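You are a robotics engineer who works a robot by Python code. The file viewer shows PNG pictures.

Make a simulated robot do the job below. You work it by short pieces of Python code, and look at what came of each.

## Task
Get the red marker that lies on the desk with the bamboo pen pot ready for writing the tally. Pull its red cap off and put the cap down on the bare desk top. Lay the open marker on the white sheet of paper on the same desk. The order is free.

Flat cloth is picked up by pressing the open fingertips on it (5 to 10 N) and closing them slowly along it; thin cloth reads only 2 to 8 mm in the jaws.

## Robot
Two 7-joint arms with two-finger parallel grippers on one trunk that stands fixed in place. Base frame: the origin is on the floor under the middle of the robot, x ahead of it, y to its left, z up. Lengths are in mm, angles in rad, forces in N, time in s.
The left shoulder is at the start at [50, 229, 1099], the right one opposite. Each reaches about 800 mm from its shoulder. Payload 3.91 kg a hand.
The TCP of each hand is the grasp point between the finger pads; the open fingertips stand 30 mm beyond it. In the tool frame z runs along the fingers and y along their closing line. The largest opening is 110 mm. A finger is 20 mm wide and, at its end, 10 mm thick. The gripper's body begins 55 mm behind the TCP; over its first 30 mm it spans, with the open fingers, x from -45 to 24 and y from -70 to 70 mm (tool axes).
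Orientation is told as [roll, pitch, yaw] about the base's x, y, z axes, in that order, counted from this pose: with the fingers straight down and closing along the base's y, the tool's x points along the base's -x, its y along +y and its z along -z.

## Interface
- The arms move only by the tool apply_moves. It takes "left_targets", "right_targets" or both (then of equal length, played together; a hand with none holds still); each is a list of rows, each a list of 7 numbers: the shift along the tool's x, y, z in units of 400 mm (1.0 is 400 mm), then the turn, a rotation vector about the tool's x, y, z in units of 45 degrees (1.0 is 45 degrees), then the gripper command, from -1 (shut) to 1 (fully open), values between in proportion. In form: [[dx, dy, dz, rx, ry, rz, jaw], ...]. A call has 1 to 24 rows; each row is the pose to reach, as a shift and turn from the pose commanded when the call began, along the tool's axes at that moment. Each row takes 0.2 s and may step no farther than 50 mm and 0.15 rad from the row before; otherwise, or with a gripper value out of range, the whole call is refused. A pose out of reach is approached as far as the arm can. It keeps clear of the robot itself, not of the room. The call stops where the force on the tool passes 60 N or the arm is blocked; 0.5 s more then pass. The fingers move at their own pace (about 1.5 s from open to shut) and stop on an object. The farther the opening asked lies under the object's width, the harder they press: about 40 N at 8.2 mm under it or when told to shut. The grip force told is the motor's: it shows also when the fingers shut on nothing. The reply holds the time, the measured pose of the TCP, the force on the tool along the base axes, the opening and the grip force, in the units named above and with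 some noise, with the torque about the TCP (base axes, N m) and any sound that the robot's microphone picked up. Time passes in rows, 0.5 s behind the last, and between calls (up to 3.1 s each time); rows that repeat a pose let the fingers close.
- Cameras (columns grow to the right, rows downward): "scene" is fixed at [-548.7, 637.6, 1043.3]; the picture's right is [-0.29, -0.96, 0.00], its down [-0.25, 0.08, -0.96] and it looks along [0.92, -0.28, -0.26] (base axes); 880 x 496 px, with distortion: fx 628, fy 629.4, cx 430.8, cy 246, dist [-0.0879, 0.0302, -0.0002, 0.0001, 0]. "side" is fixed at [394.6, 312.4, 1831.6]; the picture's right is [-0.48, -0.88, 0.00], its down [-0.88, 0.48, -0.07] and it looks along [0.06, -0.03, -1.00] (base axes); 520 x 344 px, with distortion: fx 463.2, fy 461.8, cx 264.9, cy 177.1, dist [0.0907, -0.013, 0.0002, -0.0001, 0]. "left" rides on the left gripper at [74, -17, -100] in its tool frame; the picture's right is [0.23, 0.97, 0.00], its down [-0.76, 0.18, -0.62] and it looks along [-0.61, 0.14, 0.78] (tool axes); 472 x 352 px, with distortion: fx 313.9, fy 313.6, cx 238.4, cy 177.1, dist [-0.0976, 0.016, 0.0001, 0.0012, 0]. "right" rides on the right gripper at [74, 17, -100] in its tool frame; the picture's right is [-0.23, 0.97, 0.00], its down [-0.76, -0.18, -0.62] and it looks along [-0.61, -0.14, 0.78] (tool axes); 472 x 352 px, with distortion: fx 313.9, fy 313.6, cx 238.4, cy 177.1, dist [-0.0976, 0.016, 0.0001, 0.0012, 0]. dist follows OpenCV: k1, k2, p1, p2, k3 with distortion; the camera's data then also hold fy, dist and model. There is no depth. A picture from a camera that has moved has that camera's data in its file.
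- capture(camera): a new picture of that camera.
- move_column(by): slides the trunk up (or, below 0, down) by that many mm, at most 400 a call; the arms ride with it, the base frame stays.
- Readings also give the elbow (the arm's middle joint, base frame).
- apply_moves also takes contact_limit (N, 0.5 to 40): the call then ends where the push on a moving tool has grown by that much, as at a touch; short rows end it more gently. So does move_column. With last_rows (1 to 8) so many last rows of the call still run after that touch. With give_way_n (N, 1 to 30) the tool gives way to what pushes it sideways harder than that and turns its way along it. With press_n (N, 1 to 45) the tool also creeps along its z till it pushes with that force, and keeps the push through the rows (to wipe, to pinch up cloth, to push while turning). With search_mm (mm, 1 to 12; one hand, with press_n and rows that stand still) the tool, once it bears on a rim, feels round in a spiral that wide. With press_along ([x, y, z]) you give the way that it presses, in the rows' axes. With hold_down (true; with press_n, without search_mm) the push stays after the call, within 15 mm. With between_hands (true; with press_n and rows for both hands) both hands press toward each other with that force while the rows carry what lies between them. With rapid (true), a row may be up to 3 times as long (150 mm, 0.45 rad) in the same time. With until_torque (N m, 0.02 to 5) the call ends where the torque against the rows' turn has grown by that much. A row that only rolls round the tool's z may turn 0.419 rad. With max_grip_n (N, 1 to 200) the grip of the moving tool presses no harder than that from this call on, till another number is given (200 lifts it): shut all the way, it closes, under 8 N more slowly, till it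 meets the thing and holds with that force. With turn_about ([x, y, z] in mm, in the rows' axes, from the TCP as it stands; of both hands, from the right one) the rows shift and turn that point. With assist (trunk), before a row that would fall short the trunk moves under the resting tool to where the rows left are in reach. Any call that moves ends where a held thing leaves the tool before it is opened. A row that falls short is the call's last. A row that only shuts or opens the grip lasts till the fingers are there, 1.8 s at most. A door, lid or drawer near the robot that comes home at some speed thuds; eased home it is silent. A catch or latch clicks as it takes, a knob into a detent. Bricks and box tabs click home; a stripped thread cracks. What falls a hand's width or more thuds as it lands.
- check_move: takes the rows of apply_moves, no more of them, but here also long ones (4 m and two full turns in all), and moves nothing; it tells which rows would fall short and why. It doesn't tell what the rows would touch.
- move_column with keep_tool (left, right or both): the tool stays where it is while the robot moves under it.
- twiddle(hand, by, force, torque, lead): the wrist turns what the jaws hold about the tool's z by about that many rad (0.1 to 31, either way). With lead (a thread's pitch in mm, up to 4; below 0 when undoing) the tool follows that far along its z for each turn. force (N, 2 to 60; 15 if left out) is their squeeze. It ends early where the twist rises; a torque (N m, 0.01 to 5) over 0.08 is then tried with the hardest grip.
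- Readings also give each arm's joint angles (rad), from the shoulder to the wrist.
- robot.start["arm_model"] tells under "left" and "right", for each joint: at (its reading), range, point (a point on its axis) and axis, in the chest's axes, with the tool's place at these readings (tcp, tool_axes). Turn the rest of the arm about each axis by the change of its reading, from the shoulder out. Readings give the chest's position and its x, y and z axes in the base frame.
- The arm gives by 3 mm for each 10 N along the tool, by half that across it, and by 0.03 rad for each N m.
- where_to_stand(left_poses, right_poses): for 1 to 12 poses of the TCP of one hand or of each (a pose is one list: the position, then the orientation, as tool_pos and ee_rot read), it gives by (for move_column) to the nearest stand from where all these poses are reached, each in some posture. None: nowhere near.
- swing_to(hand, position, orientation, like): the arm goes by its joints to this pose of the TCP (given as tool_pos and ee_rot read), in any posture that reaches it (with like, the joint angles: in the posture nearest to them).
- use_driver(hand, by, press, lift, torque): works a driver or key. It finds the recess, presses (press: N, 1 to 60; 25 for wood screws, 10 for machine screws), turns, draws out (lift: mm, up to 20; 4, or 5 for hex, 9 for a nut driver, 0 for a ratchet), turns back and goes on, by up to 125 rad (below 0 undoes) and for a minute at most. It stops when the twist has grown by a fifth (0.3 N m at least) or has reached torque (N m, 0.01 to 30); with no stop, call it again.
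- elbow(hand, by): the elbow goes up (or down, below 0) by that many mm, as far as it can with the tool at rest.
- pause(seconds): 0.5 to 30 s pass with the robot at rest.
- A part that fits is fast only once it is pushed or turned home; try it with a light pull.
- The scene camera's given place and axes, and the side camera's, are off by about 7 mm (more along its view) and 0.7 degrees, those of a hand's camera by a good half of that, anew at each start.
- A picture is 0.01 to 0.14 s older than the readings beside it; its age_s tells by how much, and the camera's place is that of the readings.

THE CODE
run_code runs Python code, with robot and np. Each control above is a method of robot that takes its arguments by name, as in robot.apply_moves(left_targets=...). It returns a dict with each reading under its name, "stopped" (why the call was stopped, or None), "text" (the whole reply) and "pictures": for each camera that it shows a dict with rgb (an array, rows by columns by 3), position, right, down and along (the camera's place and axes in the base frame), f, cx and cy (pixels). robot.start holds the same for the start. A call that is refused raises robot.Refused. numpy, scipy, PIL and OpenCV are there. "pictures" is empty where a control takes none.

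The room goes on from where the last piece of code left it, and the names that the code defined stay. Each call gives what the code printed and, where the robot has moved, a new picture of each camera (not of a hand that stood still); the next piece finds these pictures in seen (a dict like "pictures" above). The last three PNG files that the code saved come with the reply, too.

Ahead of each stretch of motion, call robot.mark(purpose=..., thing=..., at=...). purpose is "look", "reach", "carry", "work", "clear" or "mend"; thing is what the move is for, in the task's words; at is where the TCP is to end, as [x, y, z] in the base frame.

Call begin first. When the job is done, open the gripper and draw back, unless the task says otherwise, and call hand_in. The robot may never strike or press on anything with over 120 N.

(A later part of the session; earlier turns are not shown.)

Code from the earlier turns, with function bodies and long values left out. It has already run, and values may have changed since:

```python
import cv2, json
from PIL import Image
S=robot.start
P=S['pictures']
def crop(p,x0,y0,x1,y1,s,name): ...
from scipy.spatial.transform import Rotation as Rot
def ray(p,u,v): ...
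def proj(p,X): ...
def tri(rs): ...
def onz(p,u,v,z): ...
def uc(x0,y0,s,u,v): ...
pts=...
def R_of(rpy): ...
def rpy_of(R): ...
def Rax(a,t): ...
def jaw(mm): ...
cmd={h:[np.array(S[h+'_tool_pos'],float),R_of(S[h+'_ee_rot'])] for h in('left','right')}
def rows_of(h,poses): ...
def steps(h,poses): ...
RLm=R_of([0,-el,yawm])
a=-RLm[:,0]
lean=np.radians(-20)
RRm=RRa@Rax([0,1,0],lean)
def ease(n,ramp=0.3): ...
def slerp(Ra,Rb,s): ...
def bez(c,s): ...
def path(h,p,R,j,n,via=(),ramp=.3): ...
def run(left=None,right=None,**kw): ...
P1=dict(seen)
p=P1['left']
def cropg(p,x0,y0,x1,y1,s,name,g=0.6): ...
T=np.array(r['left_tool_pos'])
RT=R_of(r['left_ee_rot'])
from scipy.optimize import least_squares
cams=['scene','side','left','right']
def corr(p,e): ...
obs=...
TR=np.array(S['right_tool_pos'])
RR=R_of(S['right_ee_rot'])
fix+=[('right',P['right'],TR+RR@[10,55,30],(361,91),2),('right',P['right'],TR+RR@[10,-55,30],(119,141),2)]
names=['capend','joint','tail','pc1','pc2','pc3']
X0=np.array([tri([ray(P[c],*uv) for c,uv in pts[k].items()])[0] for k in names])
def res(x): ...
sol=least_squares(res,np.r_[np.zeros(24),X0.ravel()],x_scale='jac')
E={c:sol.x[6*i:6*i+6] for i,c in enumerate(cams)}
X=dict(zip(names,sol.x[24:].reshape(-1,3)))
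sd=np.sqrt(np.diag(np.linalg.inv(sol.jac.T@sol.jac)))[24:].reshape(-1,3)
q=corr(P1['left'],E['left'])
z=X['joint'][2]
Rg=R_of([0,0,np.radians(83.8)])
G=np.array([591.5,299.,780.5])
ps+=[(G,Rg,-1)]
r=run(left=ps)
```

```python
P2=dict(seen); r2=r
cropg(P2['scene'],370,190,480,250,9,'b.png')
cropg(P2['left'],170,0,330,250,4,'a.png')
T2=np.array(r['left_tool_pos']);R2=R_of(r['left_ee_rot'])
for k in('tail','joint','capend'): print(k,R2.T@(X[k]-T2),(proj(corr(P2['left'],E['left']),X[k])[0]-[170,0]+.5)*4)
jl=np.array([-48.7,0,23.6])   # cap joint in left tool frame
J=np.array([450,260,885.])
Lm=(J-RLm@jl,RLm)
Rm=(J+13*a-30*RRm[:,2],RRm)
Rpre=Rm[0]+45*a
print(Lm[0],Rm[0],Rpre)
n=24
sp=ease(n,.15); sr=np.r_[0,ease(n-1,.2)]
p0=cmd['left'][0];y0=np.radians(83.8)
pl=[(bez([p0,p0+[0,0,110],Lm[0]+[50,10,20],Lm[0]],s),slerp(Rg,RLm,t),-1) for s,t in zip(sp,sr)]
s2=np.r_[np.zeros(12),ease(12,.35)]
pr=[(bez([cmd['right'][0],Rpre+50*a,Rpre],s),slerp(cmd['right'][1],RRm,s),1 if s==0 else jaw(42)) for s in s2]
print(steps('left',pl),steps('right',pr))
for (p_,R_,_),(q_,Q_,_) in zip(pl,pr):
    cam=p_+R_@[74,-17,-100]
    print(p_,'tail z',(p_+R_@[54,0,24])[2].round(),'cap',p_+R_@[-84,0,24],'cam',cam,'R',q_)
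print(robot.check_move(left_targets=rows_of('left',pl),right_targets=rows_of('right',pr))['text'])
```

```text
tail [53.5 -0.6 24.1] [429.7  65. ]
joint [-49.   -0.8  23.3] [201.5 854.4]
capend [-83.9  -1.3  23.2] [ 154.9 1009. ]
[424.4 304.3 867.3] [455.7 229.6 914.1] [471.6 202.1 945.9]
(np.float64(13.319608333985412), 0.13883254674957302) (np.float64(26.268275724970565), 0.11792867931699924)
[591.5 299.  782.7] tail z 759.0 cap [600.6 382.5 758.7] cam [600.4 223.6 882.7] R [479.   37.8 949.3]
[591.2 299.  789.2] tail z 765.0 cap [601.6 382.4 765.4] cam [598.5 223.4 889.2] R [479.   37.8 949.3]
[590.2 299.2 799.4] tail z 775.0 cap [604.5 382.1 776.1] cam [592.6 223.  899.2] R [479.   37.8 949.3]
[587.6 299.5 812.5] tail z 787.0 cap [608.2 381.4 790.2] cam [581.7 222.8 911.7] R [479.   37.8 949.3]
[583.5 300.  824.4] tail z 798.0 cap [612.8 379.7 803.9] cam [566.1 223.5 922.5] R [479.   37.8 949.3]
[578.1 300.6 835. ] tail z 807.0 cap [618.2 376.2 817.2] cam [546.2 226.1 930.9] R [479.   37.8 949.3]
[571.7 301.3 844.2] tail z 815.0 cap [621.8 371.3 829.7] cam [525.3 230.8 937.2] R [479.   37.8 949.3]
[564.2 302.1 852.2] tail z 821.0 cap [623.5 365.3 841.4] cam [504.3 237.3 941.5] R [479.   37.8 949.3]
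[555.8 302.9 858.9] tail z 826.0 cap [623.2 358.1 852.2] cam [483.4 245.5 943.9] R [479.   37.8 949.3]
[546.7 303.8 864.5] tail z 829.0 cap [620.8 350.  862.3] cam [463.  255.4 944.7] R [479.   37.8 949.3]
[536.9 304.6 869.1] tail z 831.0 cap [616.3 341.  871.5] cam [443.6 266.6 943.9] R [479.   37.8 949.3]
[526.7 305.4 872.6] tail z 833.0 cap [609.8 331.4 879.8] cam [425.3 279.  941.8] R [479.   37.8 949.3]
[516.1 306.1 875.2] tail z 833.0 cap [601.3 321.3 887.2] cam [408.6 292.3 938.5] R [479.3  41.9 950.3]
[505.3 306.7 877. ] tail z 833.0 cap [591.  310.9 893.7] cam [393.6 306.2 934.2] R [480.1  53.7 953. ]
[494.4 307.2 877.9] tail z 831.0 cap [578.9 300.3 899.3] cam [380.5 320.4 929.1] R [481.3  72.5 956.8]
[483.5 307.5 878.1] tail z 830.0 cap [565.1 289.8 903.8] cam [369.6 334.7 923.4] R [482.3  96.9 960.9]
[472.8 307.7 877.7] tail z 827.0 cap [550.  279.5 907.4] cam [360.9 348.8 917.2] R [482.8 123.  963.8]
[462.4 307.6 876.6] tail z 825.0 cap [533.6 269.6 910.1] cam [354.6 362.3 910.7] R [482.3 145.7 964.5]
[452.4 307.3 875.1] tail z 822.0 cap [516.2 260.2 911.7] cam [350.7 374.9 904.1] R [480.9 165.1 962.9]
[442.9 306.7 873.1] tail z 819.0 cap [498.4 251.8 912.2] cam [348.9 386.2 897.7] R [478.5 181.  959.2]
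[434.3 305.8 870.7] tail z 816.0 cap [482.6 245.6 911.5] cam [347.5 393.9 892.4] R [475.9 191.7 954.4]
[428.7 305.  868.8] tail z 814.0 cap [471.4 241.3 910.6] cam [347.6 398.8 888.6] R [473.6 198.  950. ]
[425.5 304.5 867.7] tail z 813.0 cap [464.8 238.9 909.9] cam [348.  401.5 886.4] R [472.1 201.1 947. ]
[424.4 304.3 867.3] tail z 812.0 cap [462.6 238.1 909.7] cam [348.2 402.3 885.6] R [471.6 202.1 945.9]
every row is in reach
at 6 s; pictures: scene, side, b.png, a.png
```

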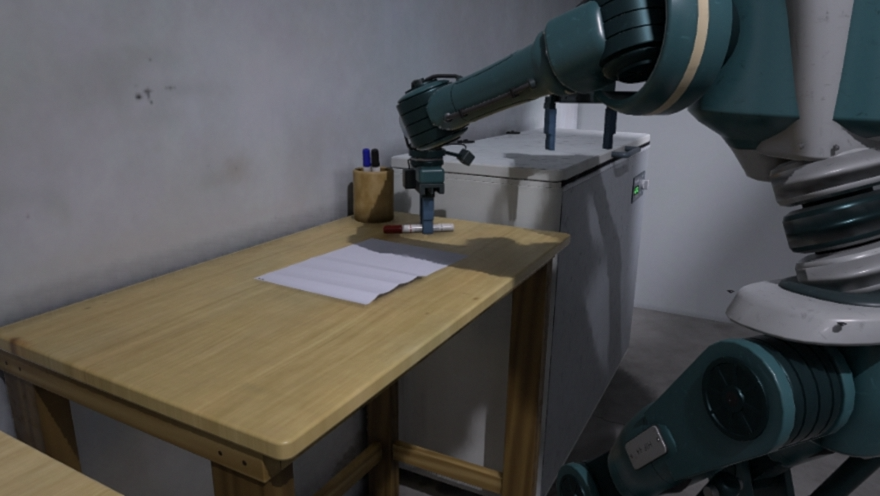

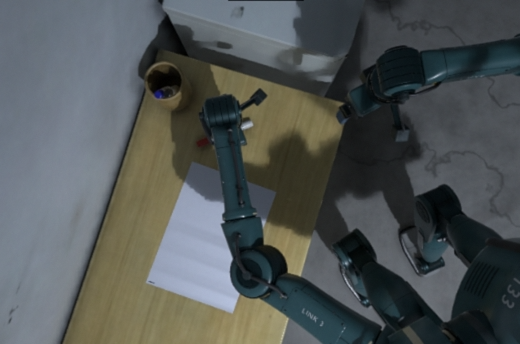

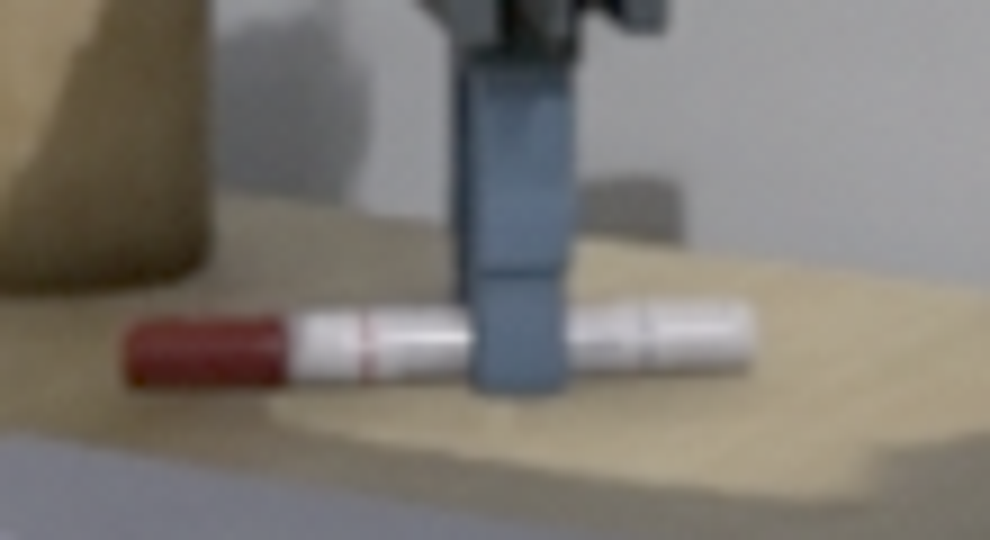

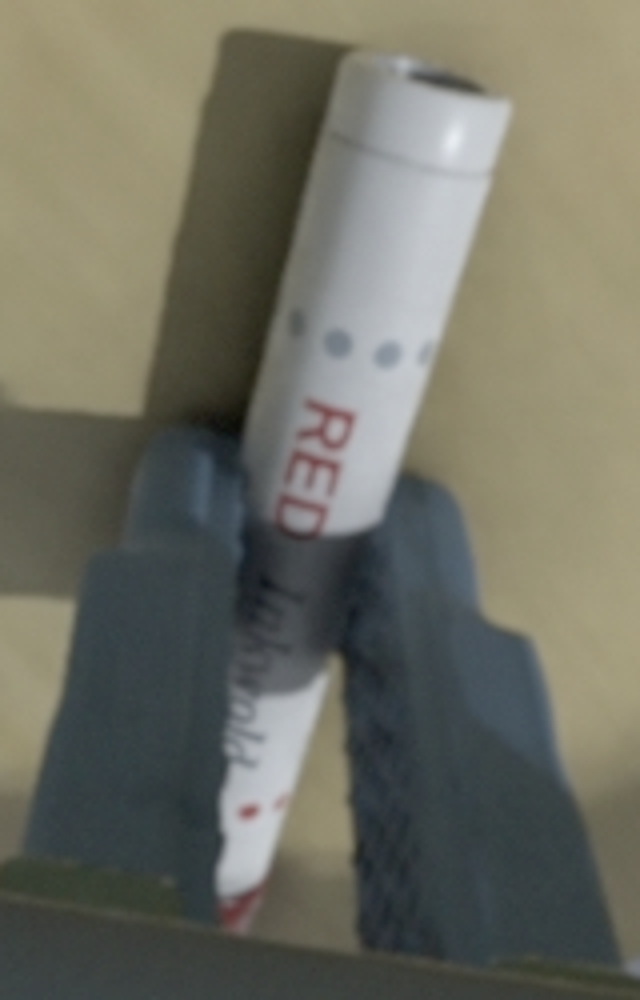

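```python
robot.mark(purpose='carry',thing='red marker',at=Lm[0].round().tolist())
r=run(left=pl,right=pr)
```

```text
t: 11.1
left_tool_pos: [424.9, 304.5, 868.0]
left_ee_rot: [-0.005, -0.788, -1.042]
left_wrist_force: [0.0, 0.6, 0.1]
left_moment: [-0.02, 0.01, 0.0]
left_opening: 14.7
left_finger_force: 40.2
left_joint angles: [0.738, 1.477, -1.012, 1.951, 2.012, -0.744, -0.901]
left_elbow: [87.1, 536.1, 1072.8]
right_tool_pos: [472.3, 203.5, 946.9]
right_ee_rot: [0.812, -0.244, 0.265]
right_wrist_force: [-0.2, 0.2, -1.0]
right_moment: [0.01, 0.02, 0.0]
right_opening: 41.7
right_finger_force: 0.1
right_joint angles: [1.292, -0.014, -1.251, 1.257, -1.571, 1.016, -2.398]
right_elbow: [348.1, -206.7, 1018.8]
left joints allow a turn about the tool's z of: [2.094, -3.84]
right joints allow a turn about the tool's z of: [5.411, -0.524]
trunk travel left (down, up): [-319.0, 184.0]
chest position: [-0.6, 0.6, 1098.3]
chest axes: [[1.0, 0.0, 0.0], [0.0, 1.0, 0.0], [0.0, 0.0, 1.0]]
at 11 s; pictures: scene, right, left, side
```

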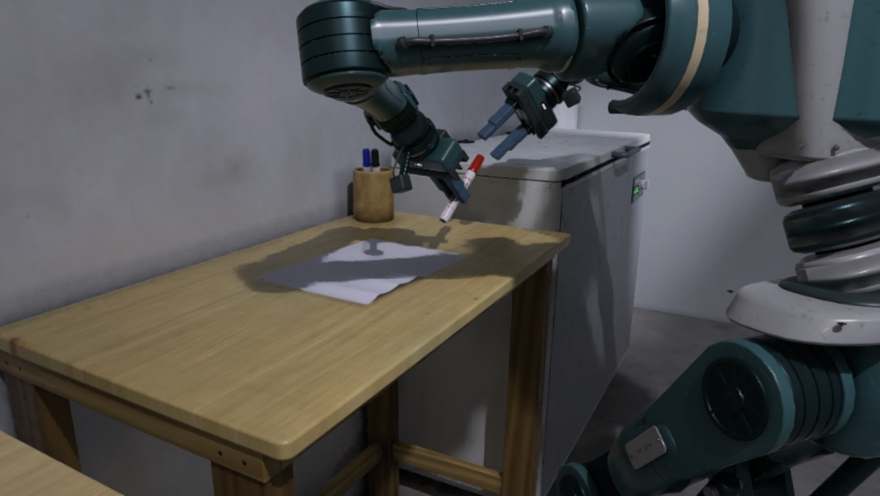

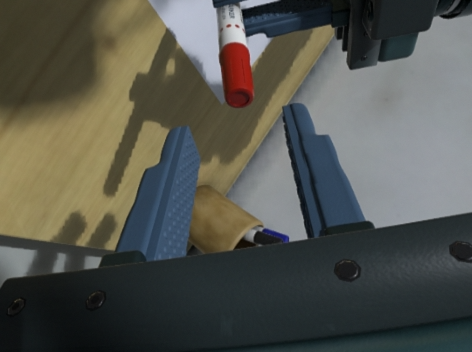

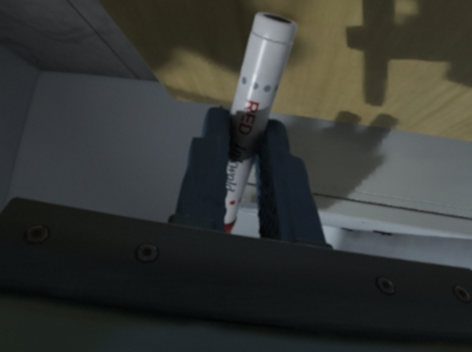

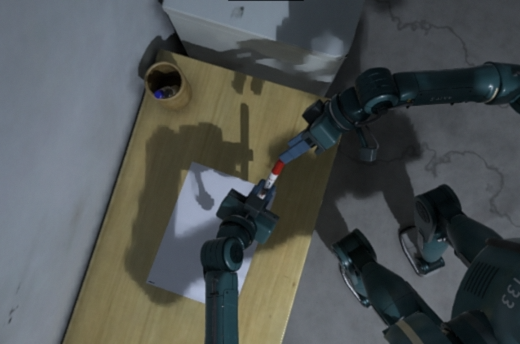

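```python
P3=dict(seen); r3=r
TL=np.array(r['left_tool_pos']);RL=R_of(r['left_ee_rot']);TR3=np.array(r['right_tool_pos']);RR3=R_of(r['right_ee_rot'])
def over(p,c,Xs,x0,y0,x1,y1,s,name,g=.7):
    a_=(255*(p['rgb'][y0:y1,x0:x1]/255.)**g).astype(np.uint8)
    im=np.array(Image.fromarray(a_).resize(((x1-x0)*s,(y1-y0)*s),Image.BICUBIC))
    uv=(proj(corr(p,E[c]),np.array(Xs))-[x0,y0]+.5)*s
    for u,v in uv: cv2.circle(im,(int(u),int(v)),3,(0,255,0),-1)
    Image.fromarray(im).save(name);print(c,uv.round().tolist())
Xs=[TL+RL@[x,0,23.4] for x in(53.5,-49,-84)]+[TR3+RR3@[sx*10,sy*20.9,30] for sy in(-1,1) for sx in(-1,1)]
over(P3['right'],'right',Xs,150,0,340,180,5,'a.png')
over(P3['scene'],'scene',Xs,425,110,535,230,8,'b.png')
over(P3['side'],'side',Xs,245,125,325,205,11,'c.png')
```

```text
right [[350.0, -133.0], [393.0, 285.0], [415.0, 504.0], [253.0, 805.0], [188.0, 632.0], [673.0, 723.0], [641.0, 536.0]]
scene [[148.0, 880.0], [375.0, 495.0], [449.0, 369.0], [507.0, 336.0], [560.0, 367.0], [425.0, 211.0], [479.0, 241.0]]
side [[140.0, 861.0], [336.0, 522.0], [410.0, 395.0], [459.0, 210.0], [532.0, 291.0], [377.0, 330.0], [452.0, 413.0]]
at 11 s; pictures: a.png, b.png, c.png
```

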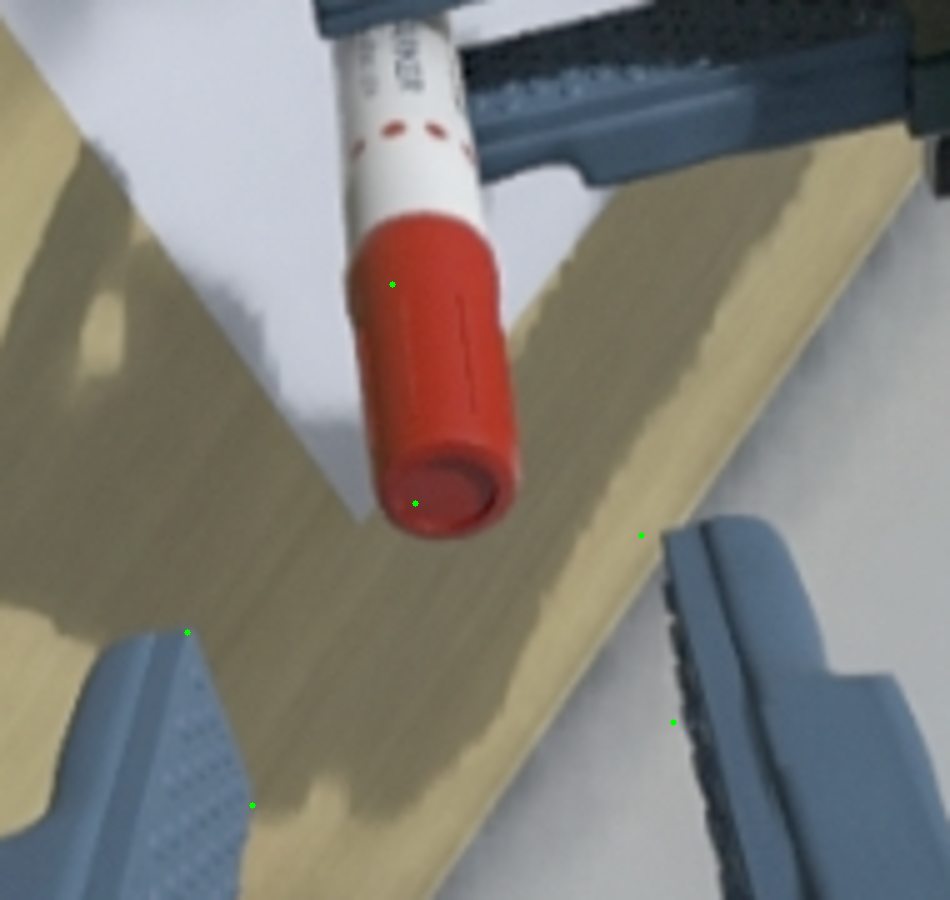

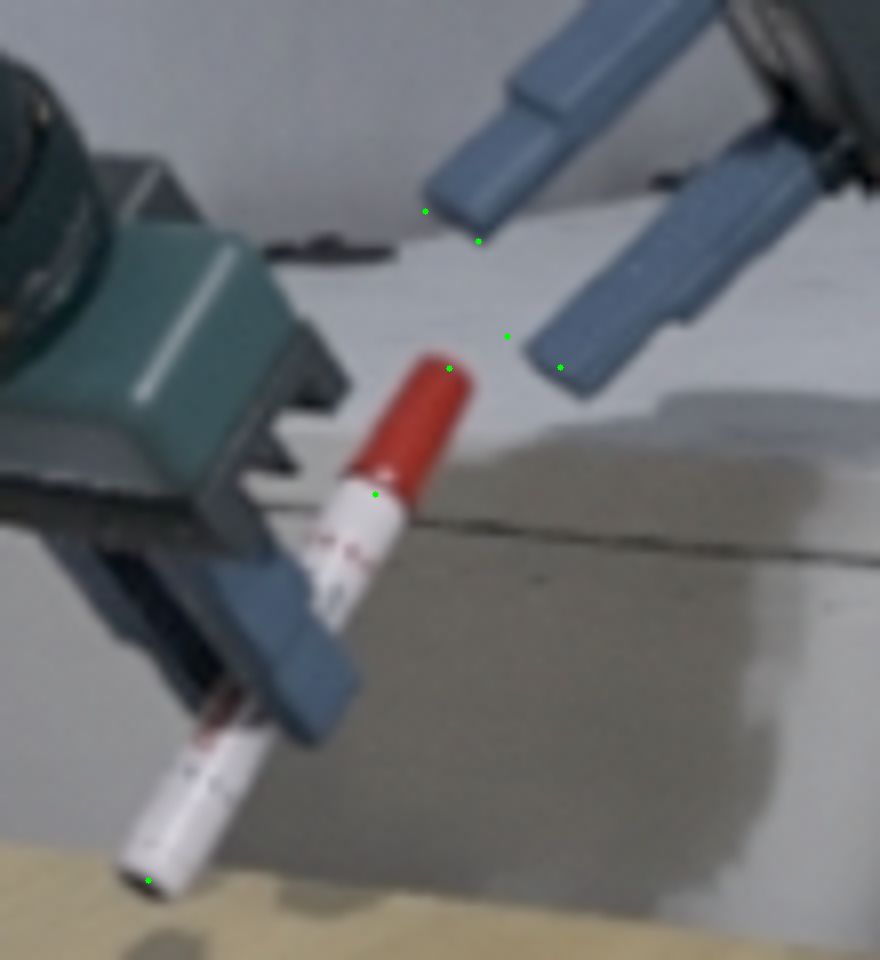

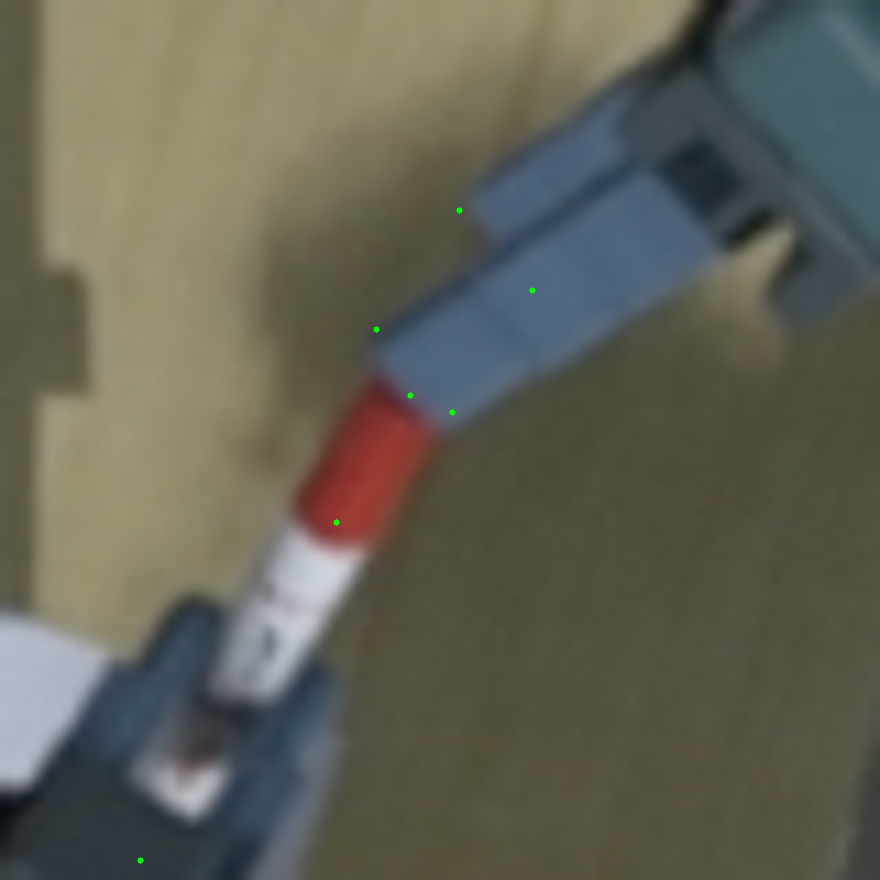

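```python
aL=-RL[:,0]
J3=TL+RL@[-49.3,0,23.4]+2.4*RR3[:,1]
tgt=J3+22*aL-19*RR3[:,2]
d=tgt-TR3
print(d,RR3.T@d, 'angle',np.degrees(np.arcsin(aL@RR3[:,1])))
Gc=cmd['right'][0]+d
robot.mark(purpose='reach',thing='red cap',at=tgt.round().tolist())
ps=path('right',Gc,RRm,jaw(42),5)+[(Gc,RRm,-1)]
r=run(right=ps)
```

```text
[-14.   30.6 -30.5] [12.7  2.3 43.5] angle -0.08545154935746334
t: 13.1
left_tool_pos: [424.9, 304.4, 868.1]
left_ee_rot: [-0.006, -0.789, -1.041]
left_wrist_force: [0.0, 0.8, 0.6]
left_moment: [0.0, -0.01, -0.02]
left_opening: 14.7
left_finger_force: 39.5
left_joint angles: [0.738, 1.477, -1.012, 1.951, 2.014, -0.744, -0.901]
left_elbow: [87.1, 536.1, 1072.8]
right_tool_pos: [459.6, 232.7, 916.0]
right_ee_rot: [0.813, -0.24, 0.274]
right_wrist_force: [0.2, -0.2, 0.1]
right_moment: [-0.04, -0.02, 0.0]
right_opening: 15.2
right_finger_force: 40.1
right_joint angles: [1.25, -0.096, -1.297, 1.187, -1.609, 0.958, -2.409]
right_elbow: [341.0, -179.6, 1006.8]
right joints allow a turn about the tool's z of: [5.411, -0.524]
trunk travel left (down, up): [-319.0, 184.0]
chest position: [-0.6, 0.6, 1098.3]
chest axes: [[1.0, 0.0, 0.0], [0.0, 1.0, 0.0], [0.0, 0.0, 1.0]]
at 13 s; pictures: scene, right, side
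```

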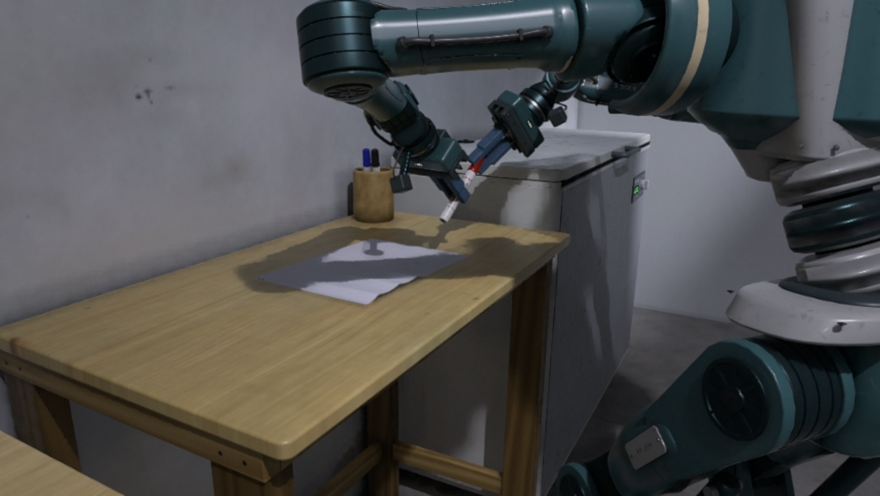

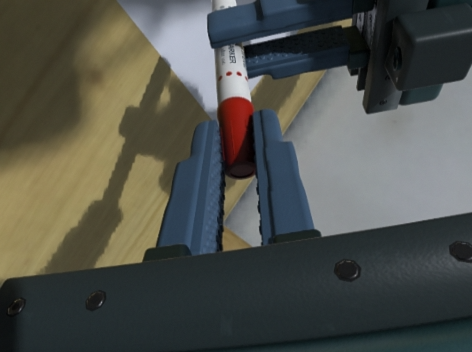

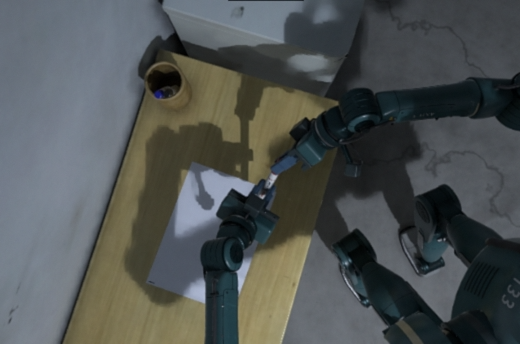

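```python
P4=dict(seen); r4=r
p0=cmd['right'][0].copy()
ps=[(p0+aL*s,RRm,-1) for s in(2,5,9,13,18,24,32,41,49,54,55)]
robot.mark(purpose='work',thing='red cap',at=(p0+55*aL).round().tolist())
r=run(right=ps)
```

```text
t: 15.7
left_tool_pos: [425.0, 304.3, 868.0]
left_ee_rot: [-0.006, -0.789, -1.041]
left_wrist_force: [-0.4, 0.2, -0.4]
left_moment: [-0.02, 0.02, -0.01]
left_opening: 14.7
left_finger_force: 40.0
left_joint angles: [0.74, 1.477, -1.012, 1.951, 2.012, -0.744, -0.899]
left_elbow: [87.1, 536.1, 1072.8]
right_tool_pos: [476.9, 201.2, 955.0]
right_ee_rot: [0.813, -0.24, 0.274]
right_wrist_force: [0.7, 0.0, -0.5]
right_moment: [0.0, -0.01, 0.03]
right_opening: 15.1
right_finger_force: 39.7
right_joint angles: [1.307, -0.017, -1.237, 1.23, -1.545, 1.037, -2.426]
right_elbow: [349.9, -205.7, 1022.8]
right joints allow a turn about the tool's z of: [5.411, -0.524]
trunk travel left (down, up): [-319.0, 184.0]
chest position: [-0.6, 0.6, 1098.3]
chest axes: [[1.0, 0.0, 0.0], [0.0, 1.0, 0.0], [0.0, 0.0, 1.0]]
heard: pop
at 16 s; pictures: scene, right, side
```

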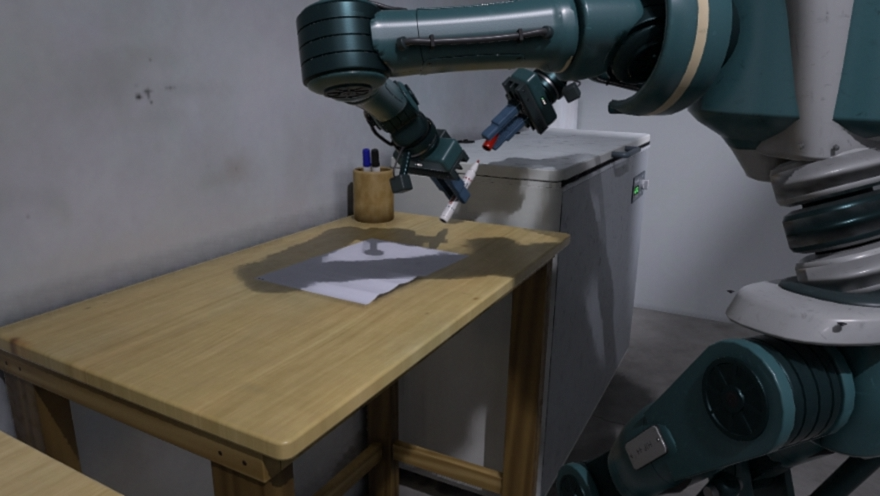

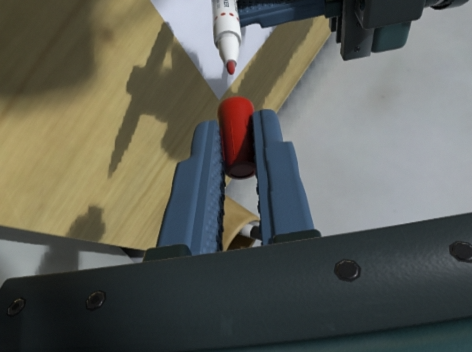

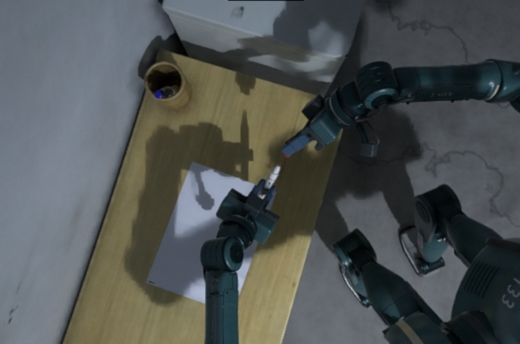

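```python
P5=dict(seen); r5=r
c=robot.capture(camera='left');P5['left']=c['pictures']['left']
im=np.hstack([P4['right']['rgb'][80:200,190:290],P5['right']['rgb'][80:200,190:290]])
Image.fromarray(im).resize((1200,720),Image.BICUBIC).save('a.png')
im=np.hstack([P2['left']['rgb'][0:240,190:310],P5['left']['rgb'][0:240,190:310]])
Image.fromarray((255*(im/255.)**.6).astype(np.uint8)).resize((960,960),Image.BICUBIC).save('b.png')
qs=corr(P1['scene'],E['scene'])
u=X['pc3']-X['pc1'];u[2]=0;print(np.linalg.norm(u));u/=np.linalg.norm(u);v=X['pc1']-X['pc2'];v[2]=0;print(np.linalg.norm(v));v/=np.linalg.norm(v)
for uv in[(893,263),(797,303),(697,352),(635,400)]:
    w=onz(qs,*uc(240,225,5,*uv),749.3);print(w,(w-X['pc2'])@u,(w-X['pc2'])@v)
C=X['pc2']+u*115+v*112;print(C,np.degrees(np.arctan2(-u[1],-u[0])))
capspot=np.array([515,195,749.])
over(P1['side'],'side',[C,C+54*u,C-78*u,capspot],120,60,360,330,4,'c.png',1)
```

```text
292.75181925956775
208.81123100148355
[319.2 392.7 749.3] 151.26755906766422 3.8837377560858686
[290.9 429.9 749.3] 197.79782848663908 6.640735147266624
[257.7 467.1 749.3] 247.66059394733225 5.623693441241106
[225.2 491.3 749.3] 287.39117847039125 -3.337187192331973
[422.5 433.2 749.3] -47.74708919154034
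side [[378.0, 653.0], [346.0, 742.0], [423.0, 526.0], [663.0, 320.0]]
at 16 s; pictures: a.png, b.png, c.png
```

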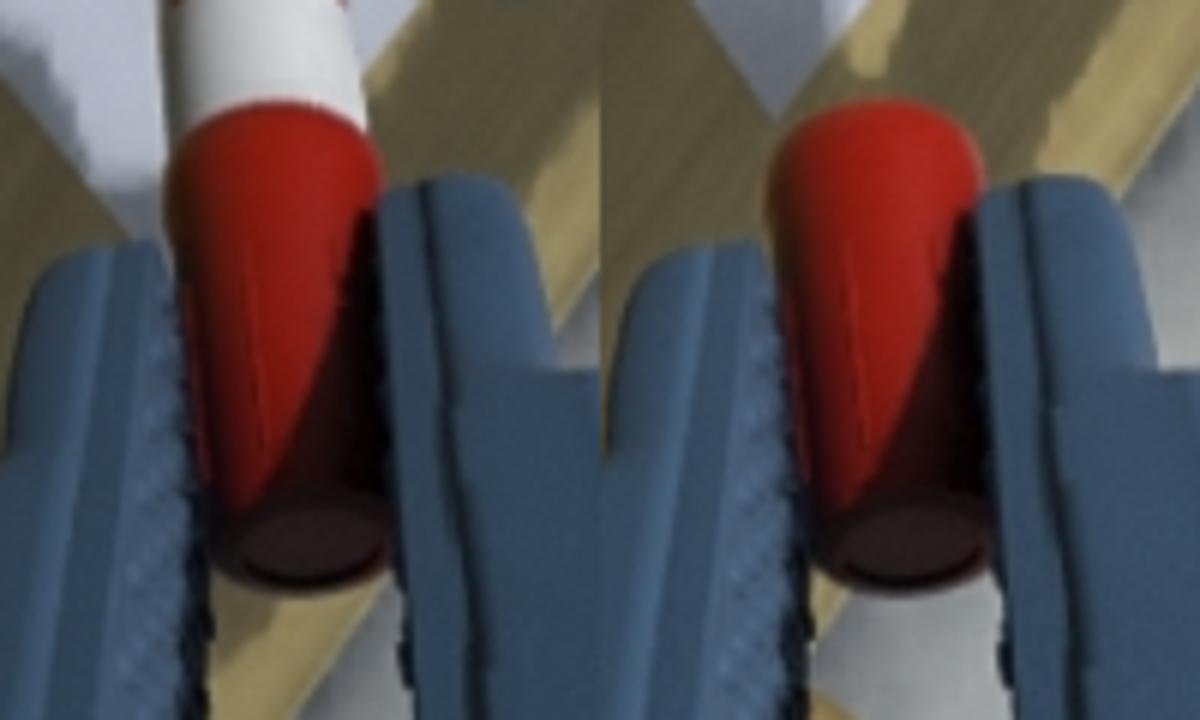

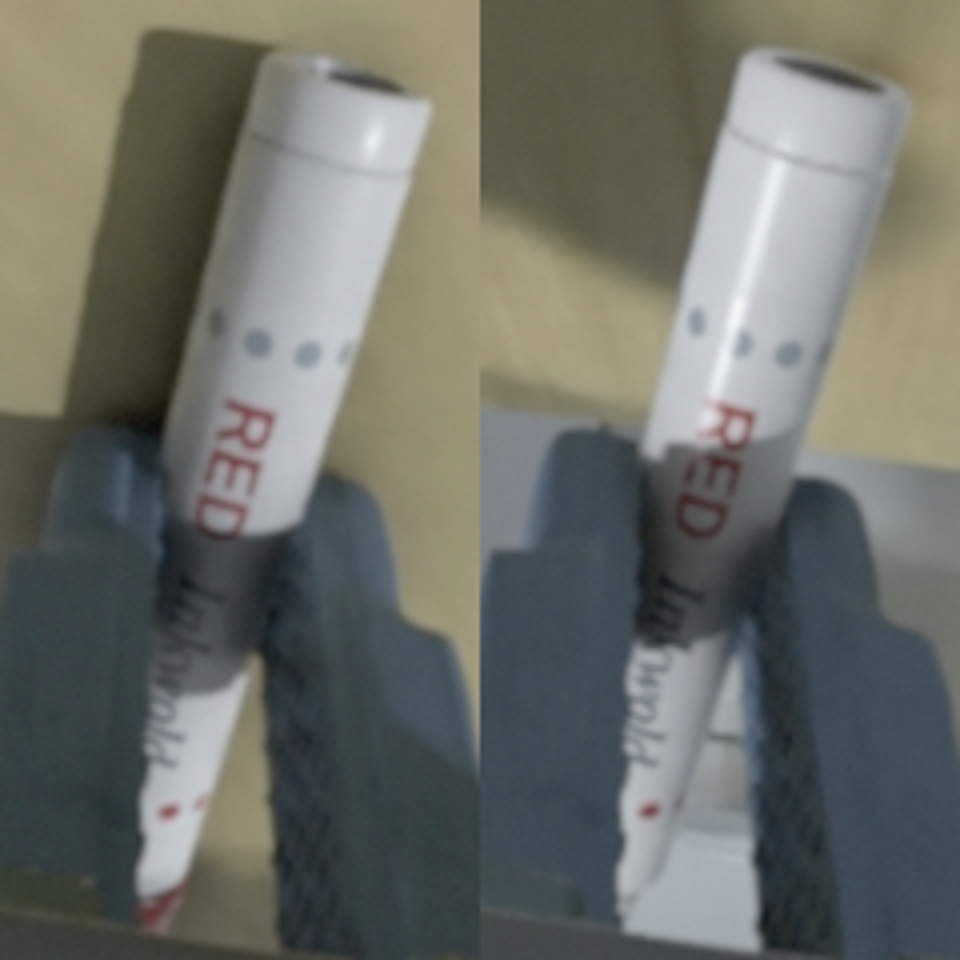

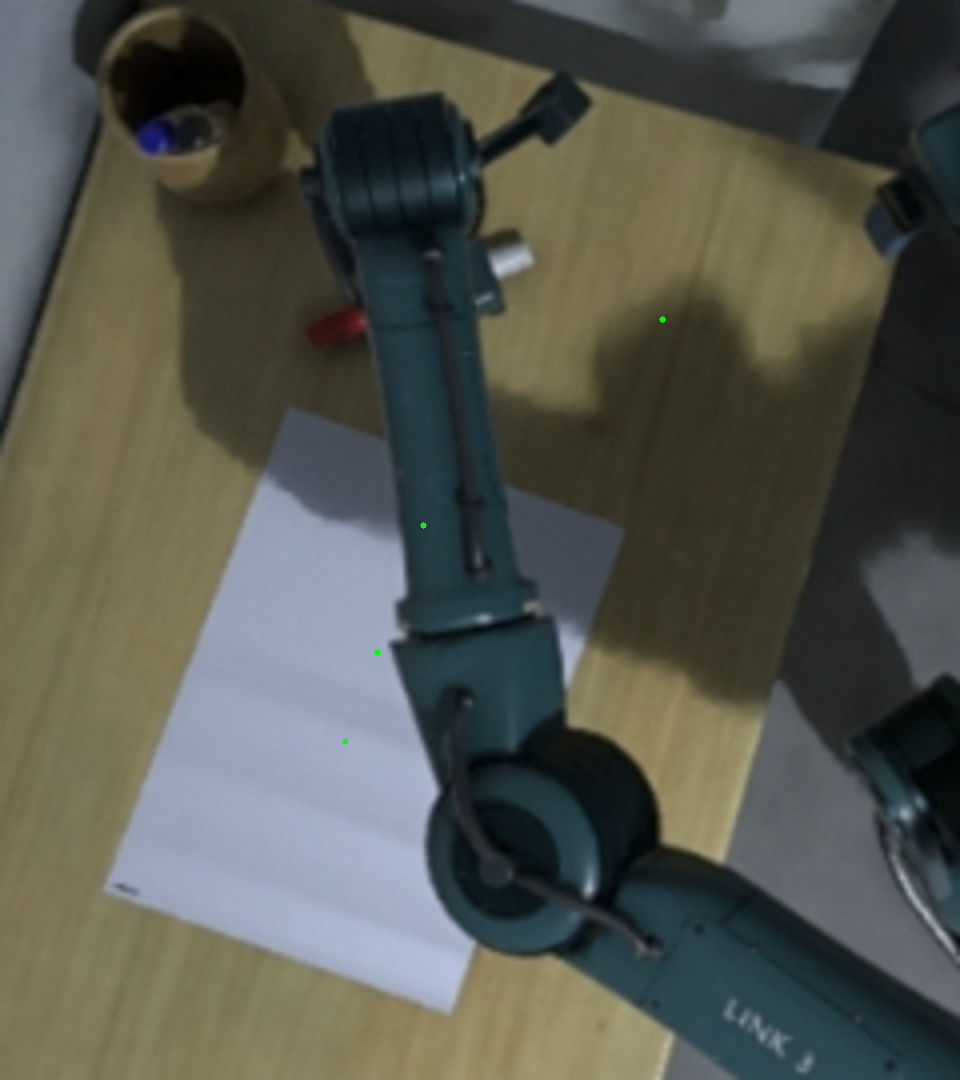

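```python
R4=R_of(r4['right_ee_rot']);T4=np.array(r4['right_tool_pos'])
ac=R4.T@aL; rim=R4.T@(J3-T4); print(ac*100,rim)
RRd=R_of([0,0,np.radians(22)])@Rax([0,1,0],lean)
w=RRd@ac; ax=np.cross(w,[0,0,1]); RRd=Rot.from_rotvec(ax).as_matrix()@RRd; print((RRd@ac)*100)
TRd=capspot-RRd@rim
RLd=R_of([0,0.004,np.radians(-52)]); TLd=np.array([C[0],C[1],781.])
pl=path('left',TLd+[0,0,12],RLd,-1,10,via=[TLd+[0,-10,70]])
pr=path('right',TRd+[0,0,12],RRd,-1,10,via=[TRd+[0,-10,130]])
print(steps('left',pl),steps('right',pr),TRd)
print([round(float(np.linalg.norm((p_+R_@[-78,0,23.4])-(q_+Q_@rim)))) for (p_,R_,_),(q_,Q_,_) in zip(pl,pr)])
print([round(float((p_+R_@[54,0,32])[2])) for (p_,R_,_) in pl])
t=robot.check_move(left_targets=rows_of('left',pl+[(TLd-[0,0,4],RLd,-1)]),right_targets=rows_of('right',pr+[(TRd-[0,0,6],RRd,-1)]))['text'];print(t)
if t.strip()=='every row is in reach':
    robot.mark(purpose='carry',thing='open marker and red cap',at=TLd.round().tolist())
    r=run(left=pl,right=pr)
```

```text
[-34.1   0.  -94. ] [ 8.1  1.5 40.5]
[ -0.   0. 100.]
(np.float64(26.357574953564885), 0.11443040826448786) (np.float64(27.04952698158491), 0.11380356519597928) [509.9 191.3 789.8]
[30, 46, 72, 102, 127, 149, 165, 176, 181, 183]
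[806, 804, 801, 796, 790, 784, 776, 768, 763, 761]
every row is in reach
t: 18.1
left_tool_pos: [423.0, 433.5, 793.7]
left_ee_rot: [-0.003, -0.001, -0.909]
left_wrist_force: [0.8, -0.3, -0.2]
left_moment: [0.01, -0.01, 0.0]
left_opening: 14.7
left_finger_force: 40.0
left_joint angles: [0.925, 1.278, -1.143, 1.665, 1.377, -1.393, -0.546]
left_elbow: [142.8, 520.9, 1038.2]
right_tool_pos: [509.8, 193.4, 801.7]
right_ee_rot: [0.004, -0.35, 0.38]
right_wrist_force: [-0.6, -0.1, 0.5]
right_moment: [-0.02, -0.01, 0.01]
right_opening: 15.1
right_finger_force: 39.7
right_joint angles: [1.361, -0.361, -1.712, 0.822, -1.948, 1.159, -2.234]
right_elbow: [324.3, -101.4, 1034.2]
left joints allow a turn about the tool's z of: [2.443, -3.491]
right joints allow a turn about the tool's z of: [4.363, -0.698]
trunk travel left (down, up): [-319.0, 184.0]
chest position: [1.5, 0.0, 1097.4]
chest axes: [[1.0, 0.0, 0.0001], [0.0, 1.0, -0.0001], [-0.0001, 0.0001, 1.0]]
at 18 s; pictures: scene, right, left, side
```

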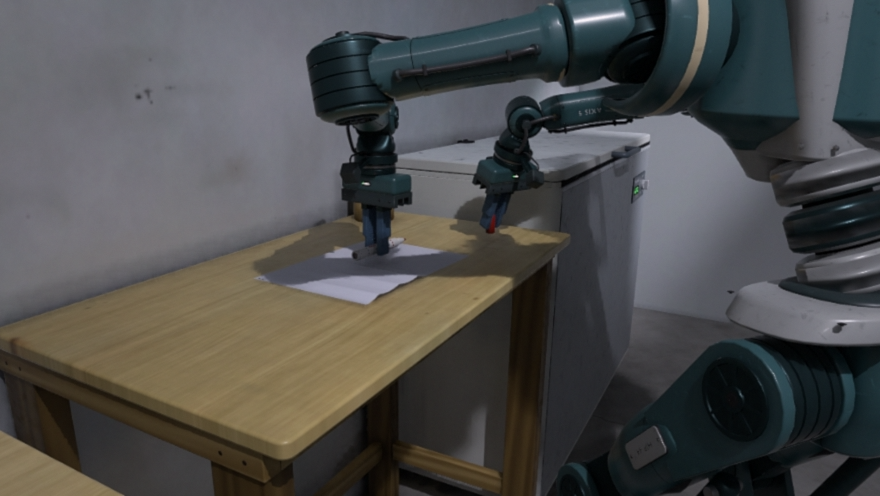

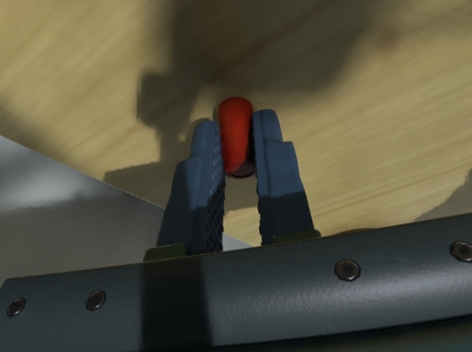

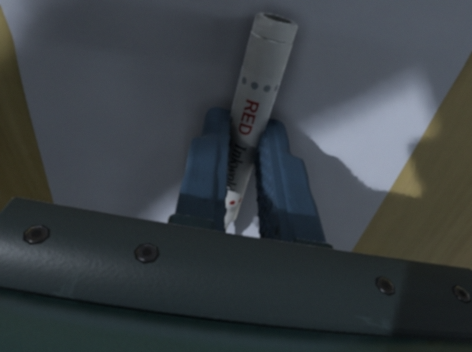

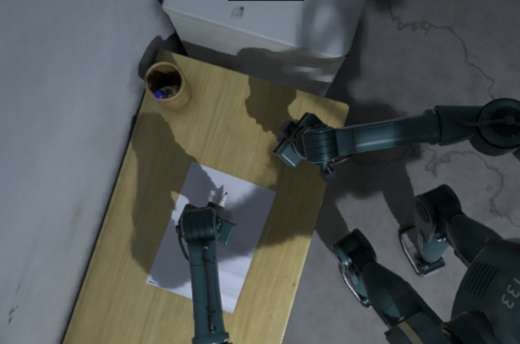

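```python
robot.mark(purpose='carry',thing='open marker',at=TLd.round().tolist())
ps=[(TLd+[0,0,z],RLd,-1) for z in(8,5,3,2,1,0,-1,-2,-3)]
r=run(left=ps,contact_limit=2.5)
```

```text
t: 20.3
left_tool_pos: [423.1, 432.4, 781.2]
left_ee_rot: [-0.003, -0.001, -0.909]
left_wrist_force: [-0.3, 1.1, 0.7]
left_moment: [0.03, 0.0, -0.02]
left_opening: 14.7
left_finger_force: 39.8
left_joint angles: [0.904, 1.265, -1.15, 1.648, 1.367, -1.367, -0.55]
left_elbow: [141.3, 519.6, 1035.6]
right_tool_pos: [509.6, 193.4, 801.7]
right_ee_rot: [0.008, -0.349, 0.382]
right_wrist_force: [0.1, 0.3, 0.5]
right_moment: [0.01, 0.0, 0.03]
right_opening: 15.1
right_finger_force: 40.3
right_joint angles: [1.361, -0.36, -1.71, 0.824, -1.946, 1.159, -2.234]
right_elbow: [324.3, -101.4, 1034.2]
left joints allow a turn about the tool's z of: [2.443, -3.491]
trunk travel left (down, up): [-318.0, 185.0]
chest position: [1.6, -0.1, 1097.4]
chest axes: [[1.0, 0.0, 0.0], [0.0, 1.0, 0.0], [0.0, 0.0, 1.0]]
stopped in row 9 (left hand): the force on the tool changed by as much as was asked; the commanded pose now lies on the row's line, as far along as the tool got
at 20 s; pictures: scene, left, side
```

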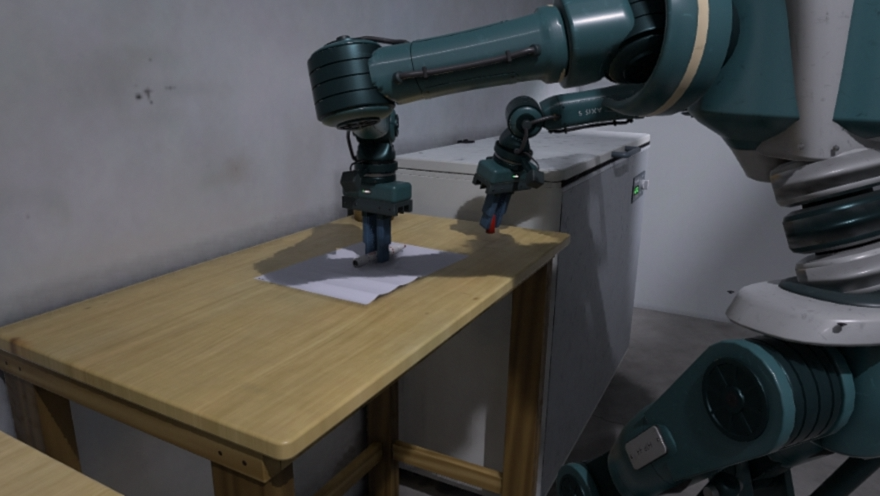

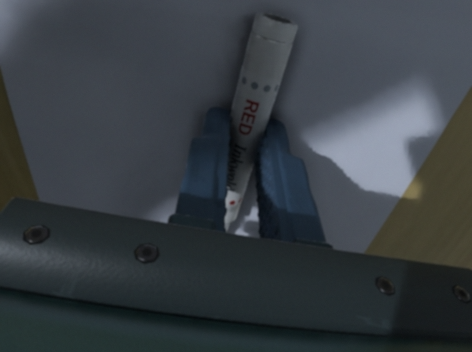

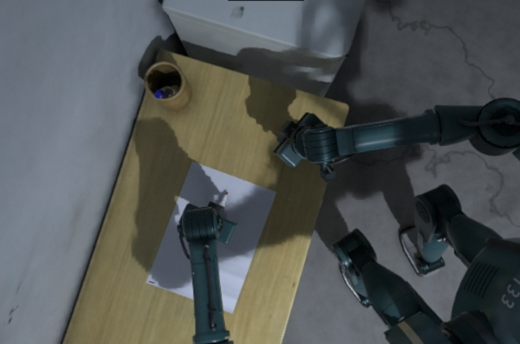

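```python
robot.mark(purpose='carry',thing='red cap',at=TRd.round().tolist())
ps=[(TRd+[0,0,z],RRd,-1) for z in(8,5,3,2,1,0,-1,-2,-3,-4,-5,-6,-7)]
r=run(right=ps,contact_limit=2.5)
```

```text
t: 22.6
left_tool_pos: [423.1, 432.4, 781.2]
left_ee_rot: [-0.003, -0.001, -0.909]
left_wrist_force: [0.3, 0.5, -0.1]
left_moment: [-0.03, 0.02, 0.0]
left_opening: 14.7
left_finger_force: 39.8
left_joint angles: [0.904, 1.265, -1.15, 1.648, 1.367, -1.367, -0.55]
left_elbow: [141.3, 519.6, 1035.6]
right_tool_pos: [509.4, 193.4, 790.8]
right_ee_rot: [0.007, -0.349, 0.38]
right_wrist_force: [-0.3, -1.0, 0.0]
right_moment: [0.0, 0.01, 0.02]
right_opening: 15.1
right_finger_force: 39.6
right_joint angles: [1.339, -0.37, -1.724, 0.798, -1.953, 1.138, -2.241]
right_elbow: [323.5, -98.4, 1031.2]
right joints allow a turn about the tool's z of: [4.538, -0.698]
trunk travel left (down, up): [-318.0, 185.0]
chest position: [1.6, -0.1, 1097.4]
chest axes: [[1.0, 0.0, 0.0001], [0.0, 1.0, 0.0], [-0.0001, 0.0, 1.0]]
stopped in row 9 (right hand): the force on the tool changed by as much as was asked; the commanded pose now lies on the row's line, as far along as the tool got
at 23 s; pictures: scene, right, side
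```

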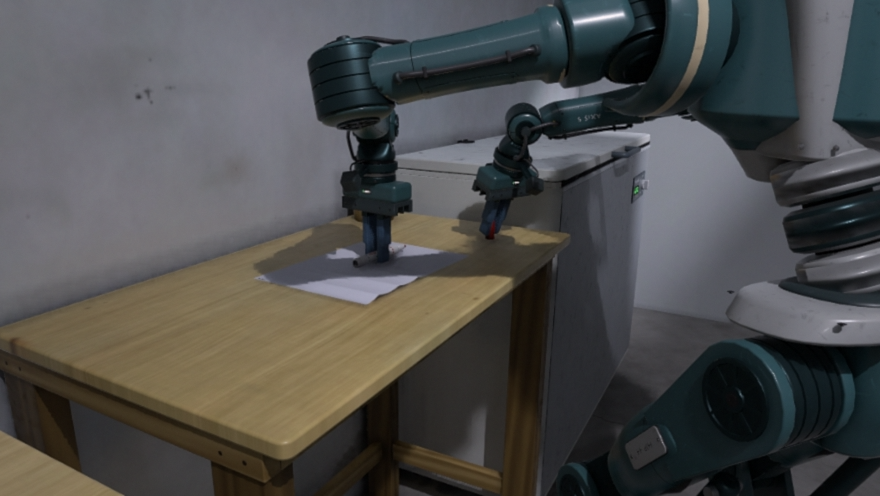

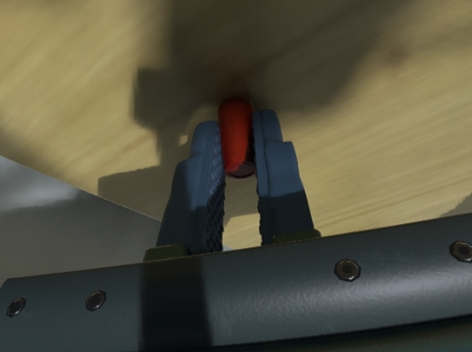

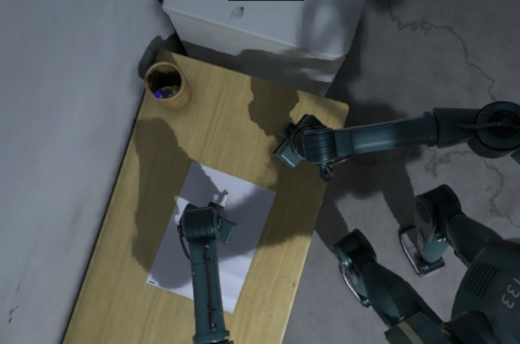

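```python
robot.mark(purpose='clear',thing='open marker and red cap',at=(cmd['left'][0]+[-30,10,150]).round().tolist())
r=run(left=[(*cmd['left'],jaw(40))],right=[(*cmd['right'],jaw(45))])
```

```text
t: 23.3
left_tool_pos: [423.1, 432.4, 781.3]
left_ee_rot: [-0.003, -0.001, -0.909]
left_wrist_force: [-0.7, 0.2, -0.5]
left_mean force: [0.0, 0.18, 0.07]
left_moment: [0.0, -0.01, -0.01]
left_opening: 39.9
left_finger_force: 0.1
left_joint angles: [0.904, 1.265, -1.15, 1.648, 1.367, -1.367, -0.548]
left_elbow: [141.3, 519.6, 1035.6]
right_tool_pos: [509.3, 193.4, 790.8]
right_ee_rot: [0.007, -0.348, 0.381]
right_wrist_force: [0.1, -0.2, -0.1]
right_mean force: [-0.14, -0.08, -0.03]
right_moment: [0.01, 0.01, 0.01]
right_opening: 45.2
right_finger_force: 0.1
right_joint angles: [1.339, -0.37, -1.724, 0.798, -1.953, 1.138, -2.241]
right_elbow: [323.5, -98.4, 1031.2]
left joints allow a turn about the tool's z of: [2.443, -3.491]
right joints allow a turn about the tool's z of: [4.538, -0.698]
trunk travel left (down, up): [-318.0, 185.0]
chest position: [1.6, -0.1, 1097.4]
chest axes: [[1.0, 0.0, 0.0], [0.0, 1.0, 0.0], [0.0, 0.0, 1.0]]
at 23 s; pictures: scene, right, left, side
```

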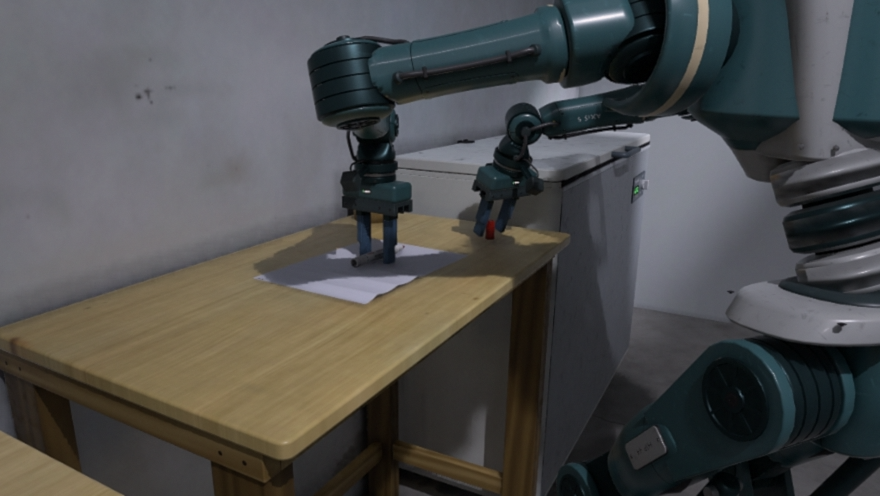

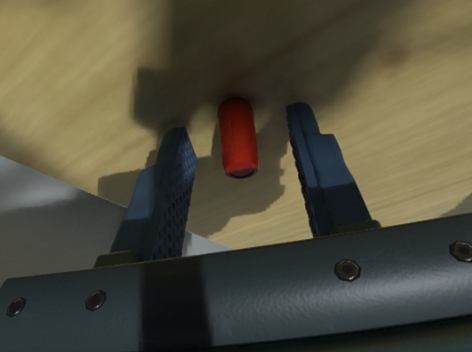

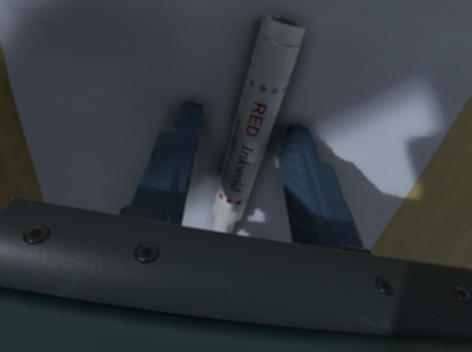

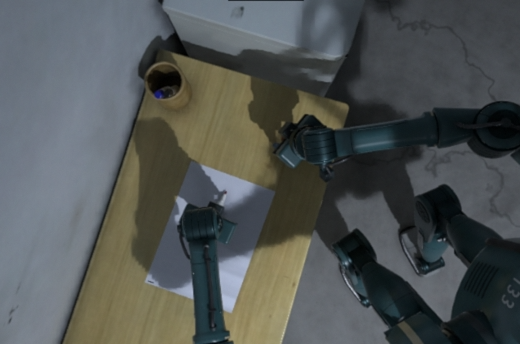

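```python
P6=dict(seen)
c=robot.capture(camera='left');print(c.get('t'),c['text'][:100])
im=np.hstack([P6['left']['rgb'][0:240,160:340],c['pictures']['left']['rgb'][0:240,160:340]])
Image.fromarray((255*(im/255.)**.6).astype(np.uint8)).resize((1080,720),Image.BICUBIC).save('a.png')
```

```text
None taken
at 23 s; pictures: a.png
```

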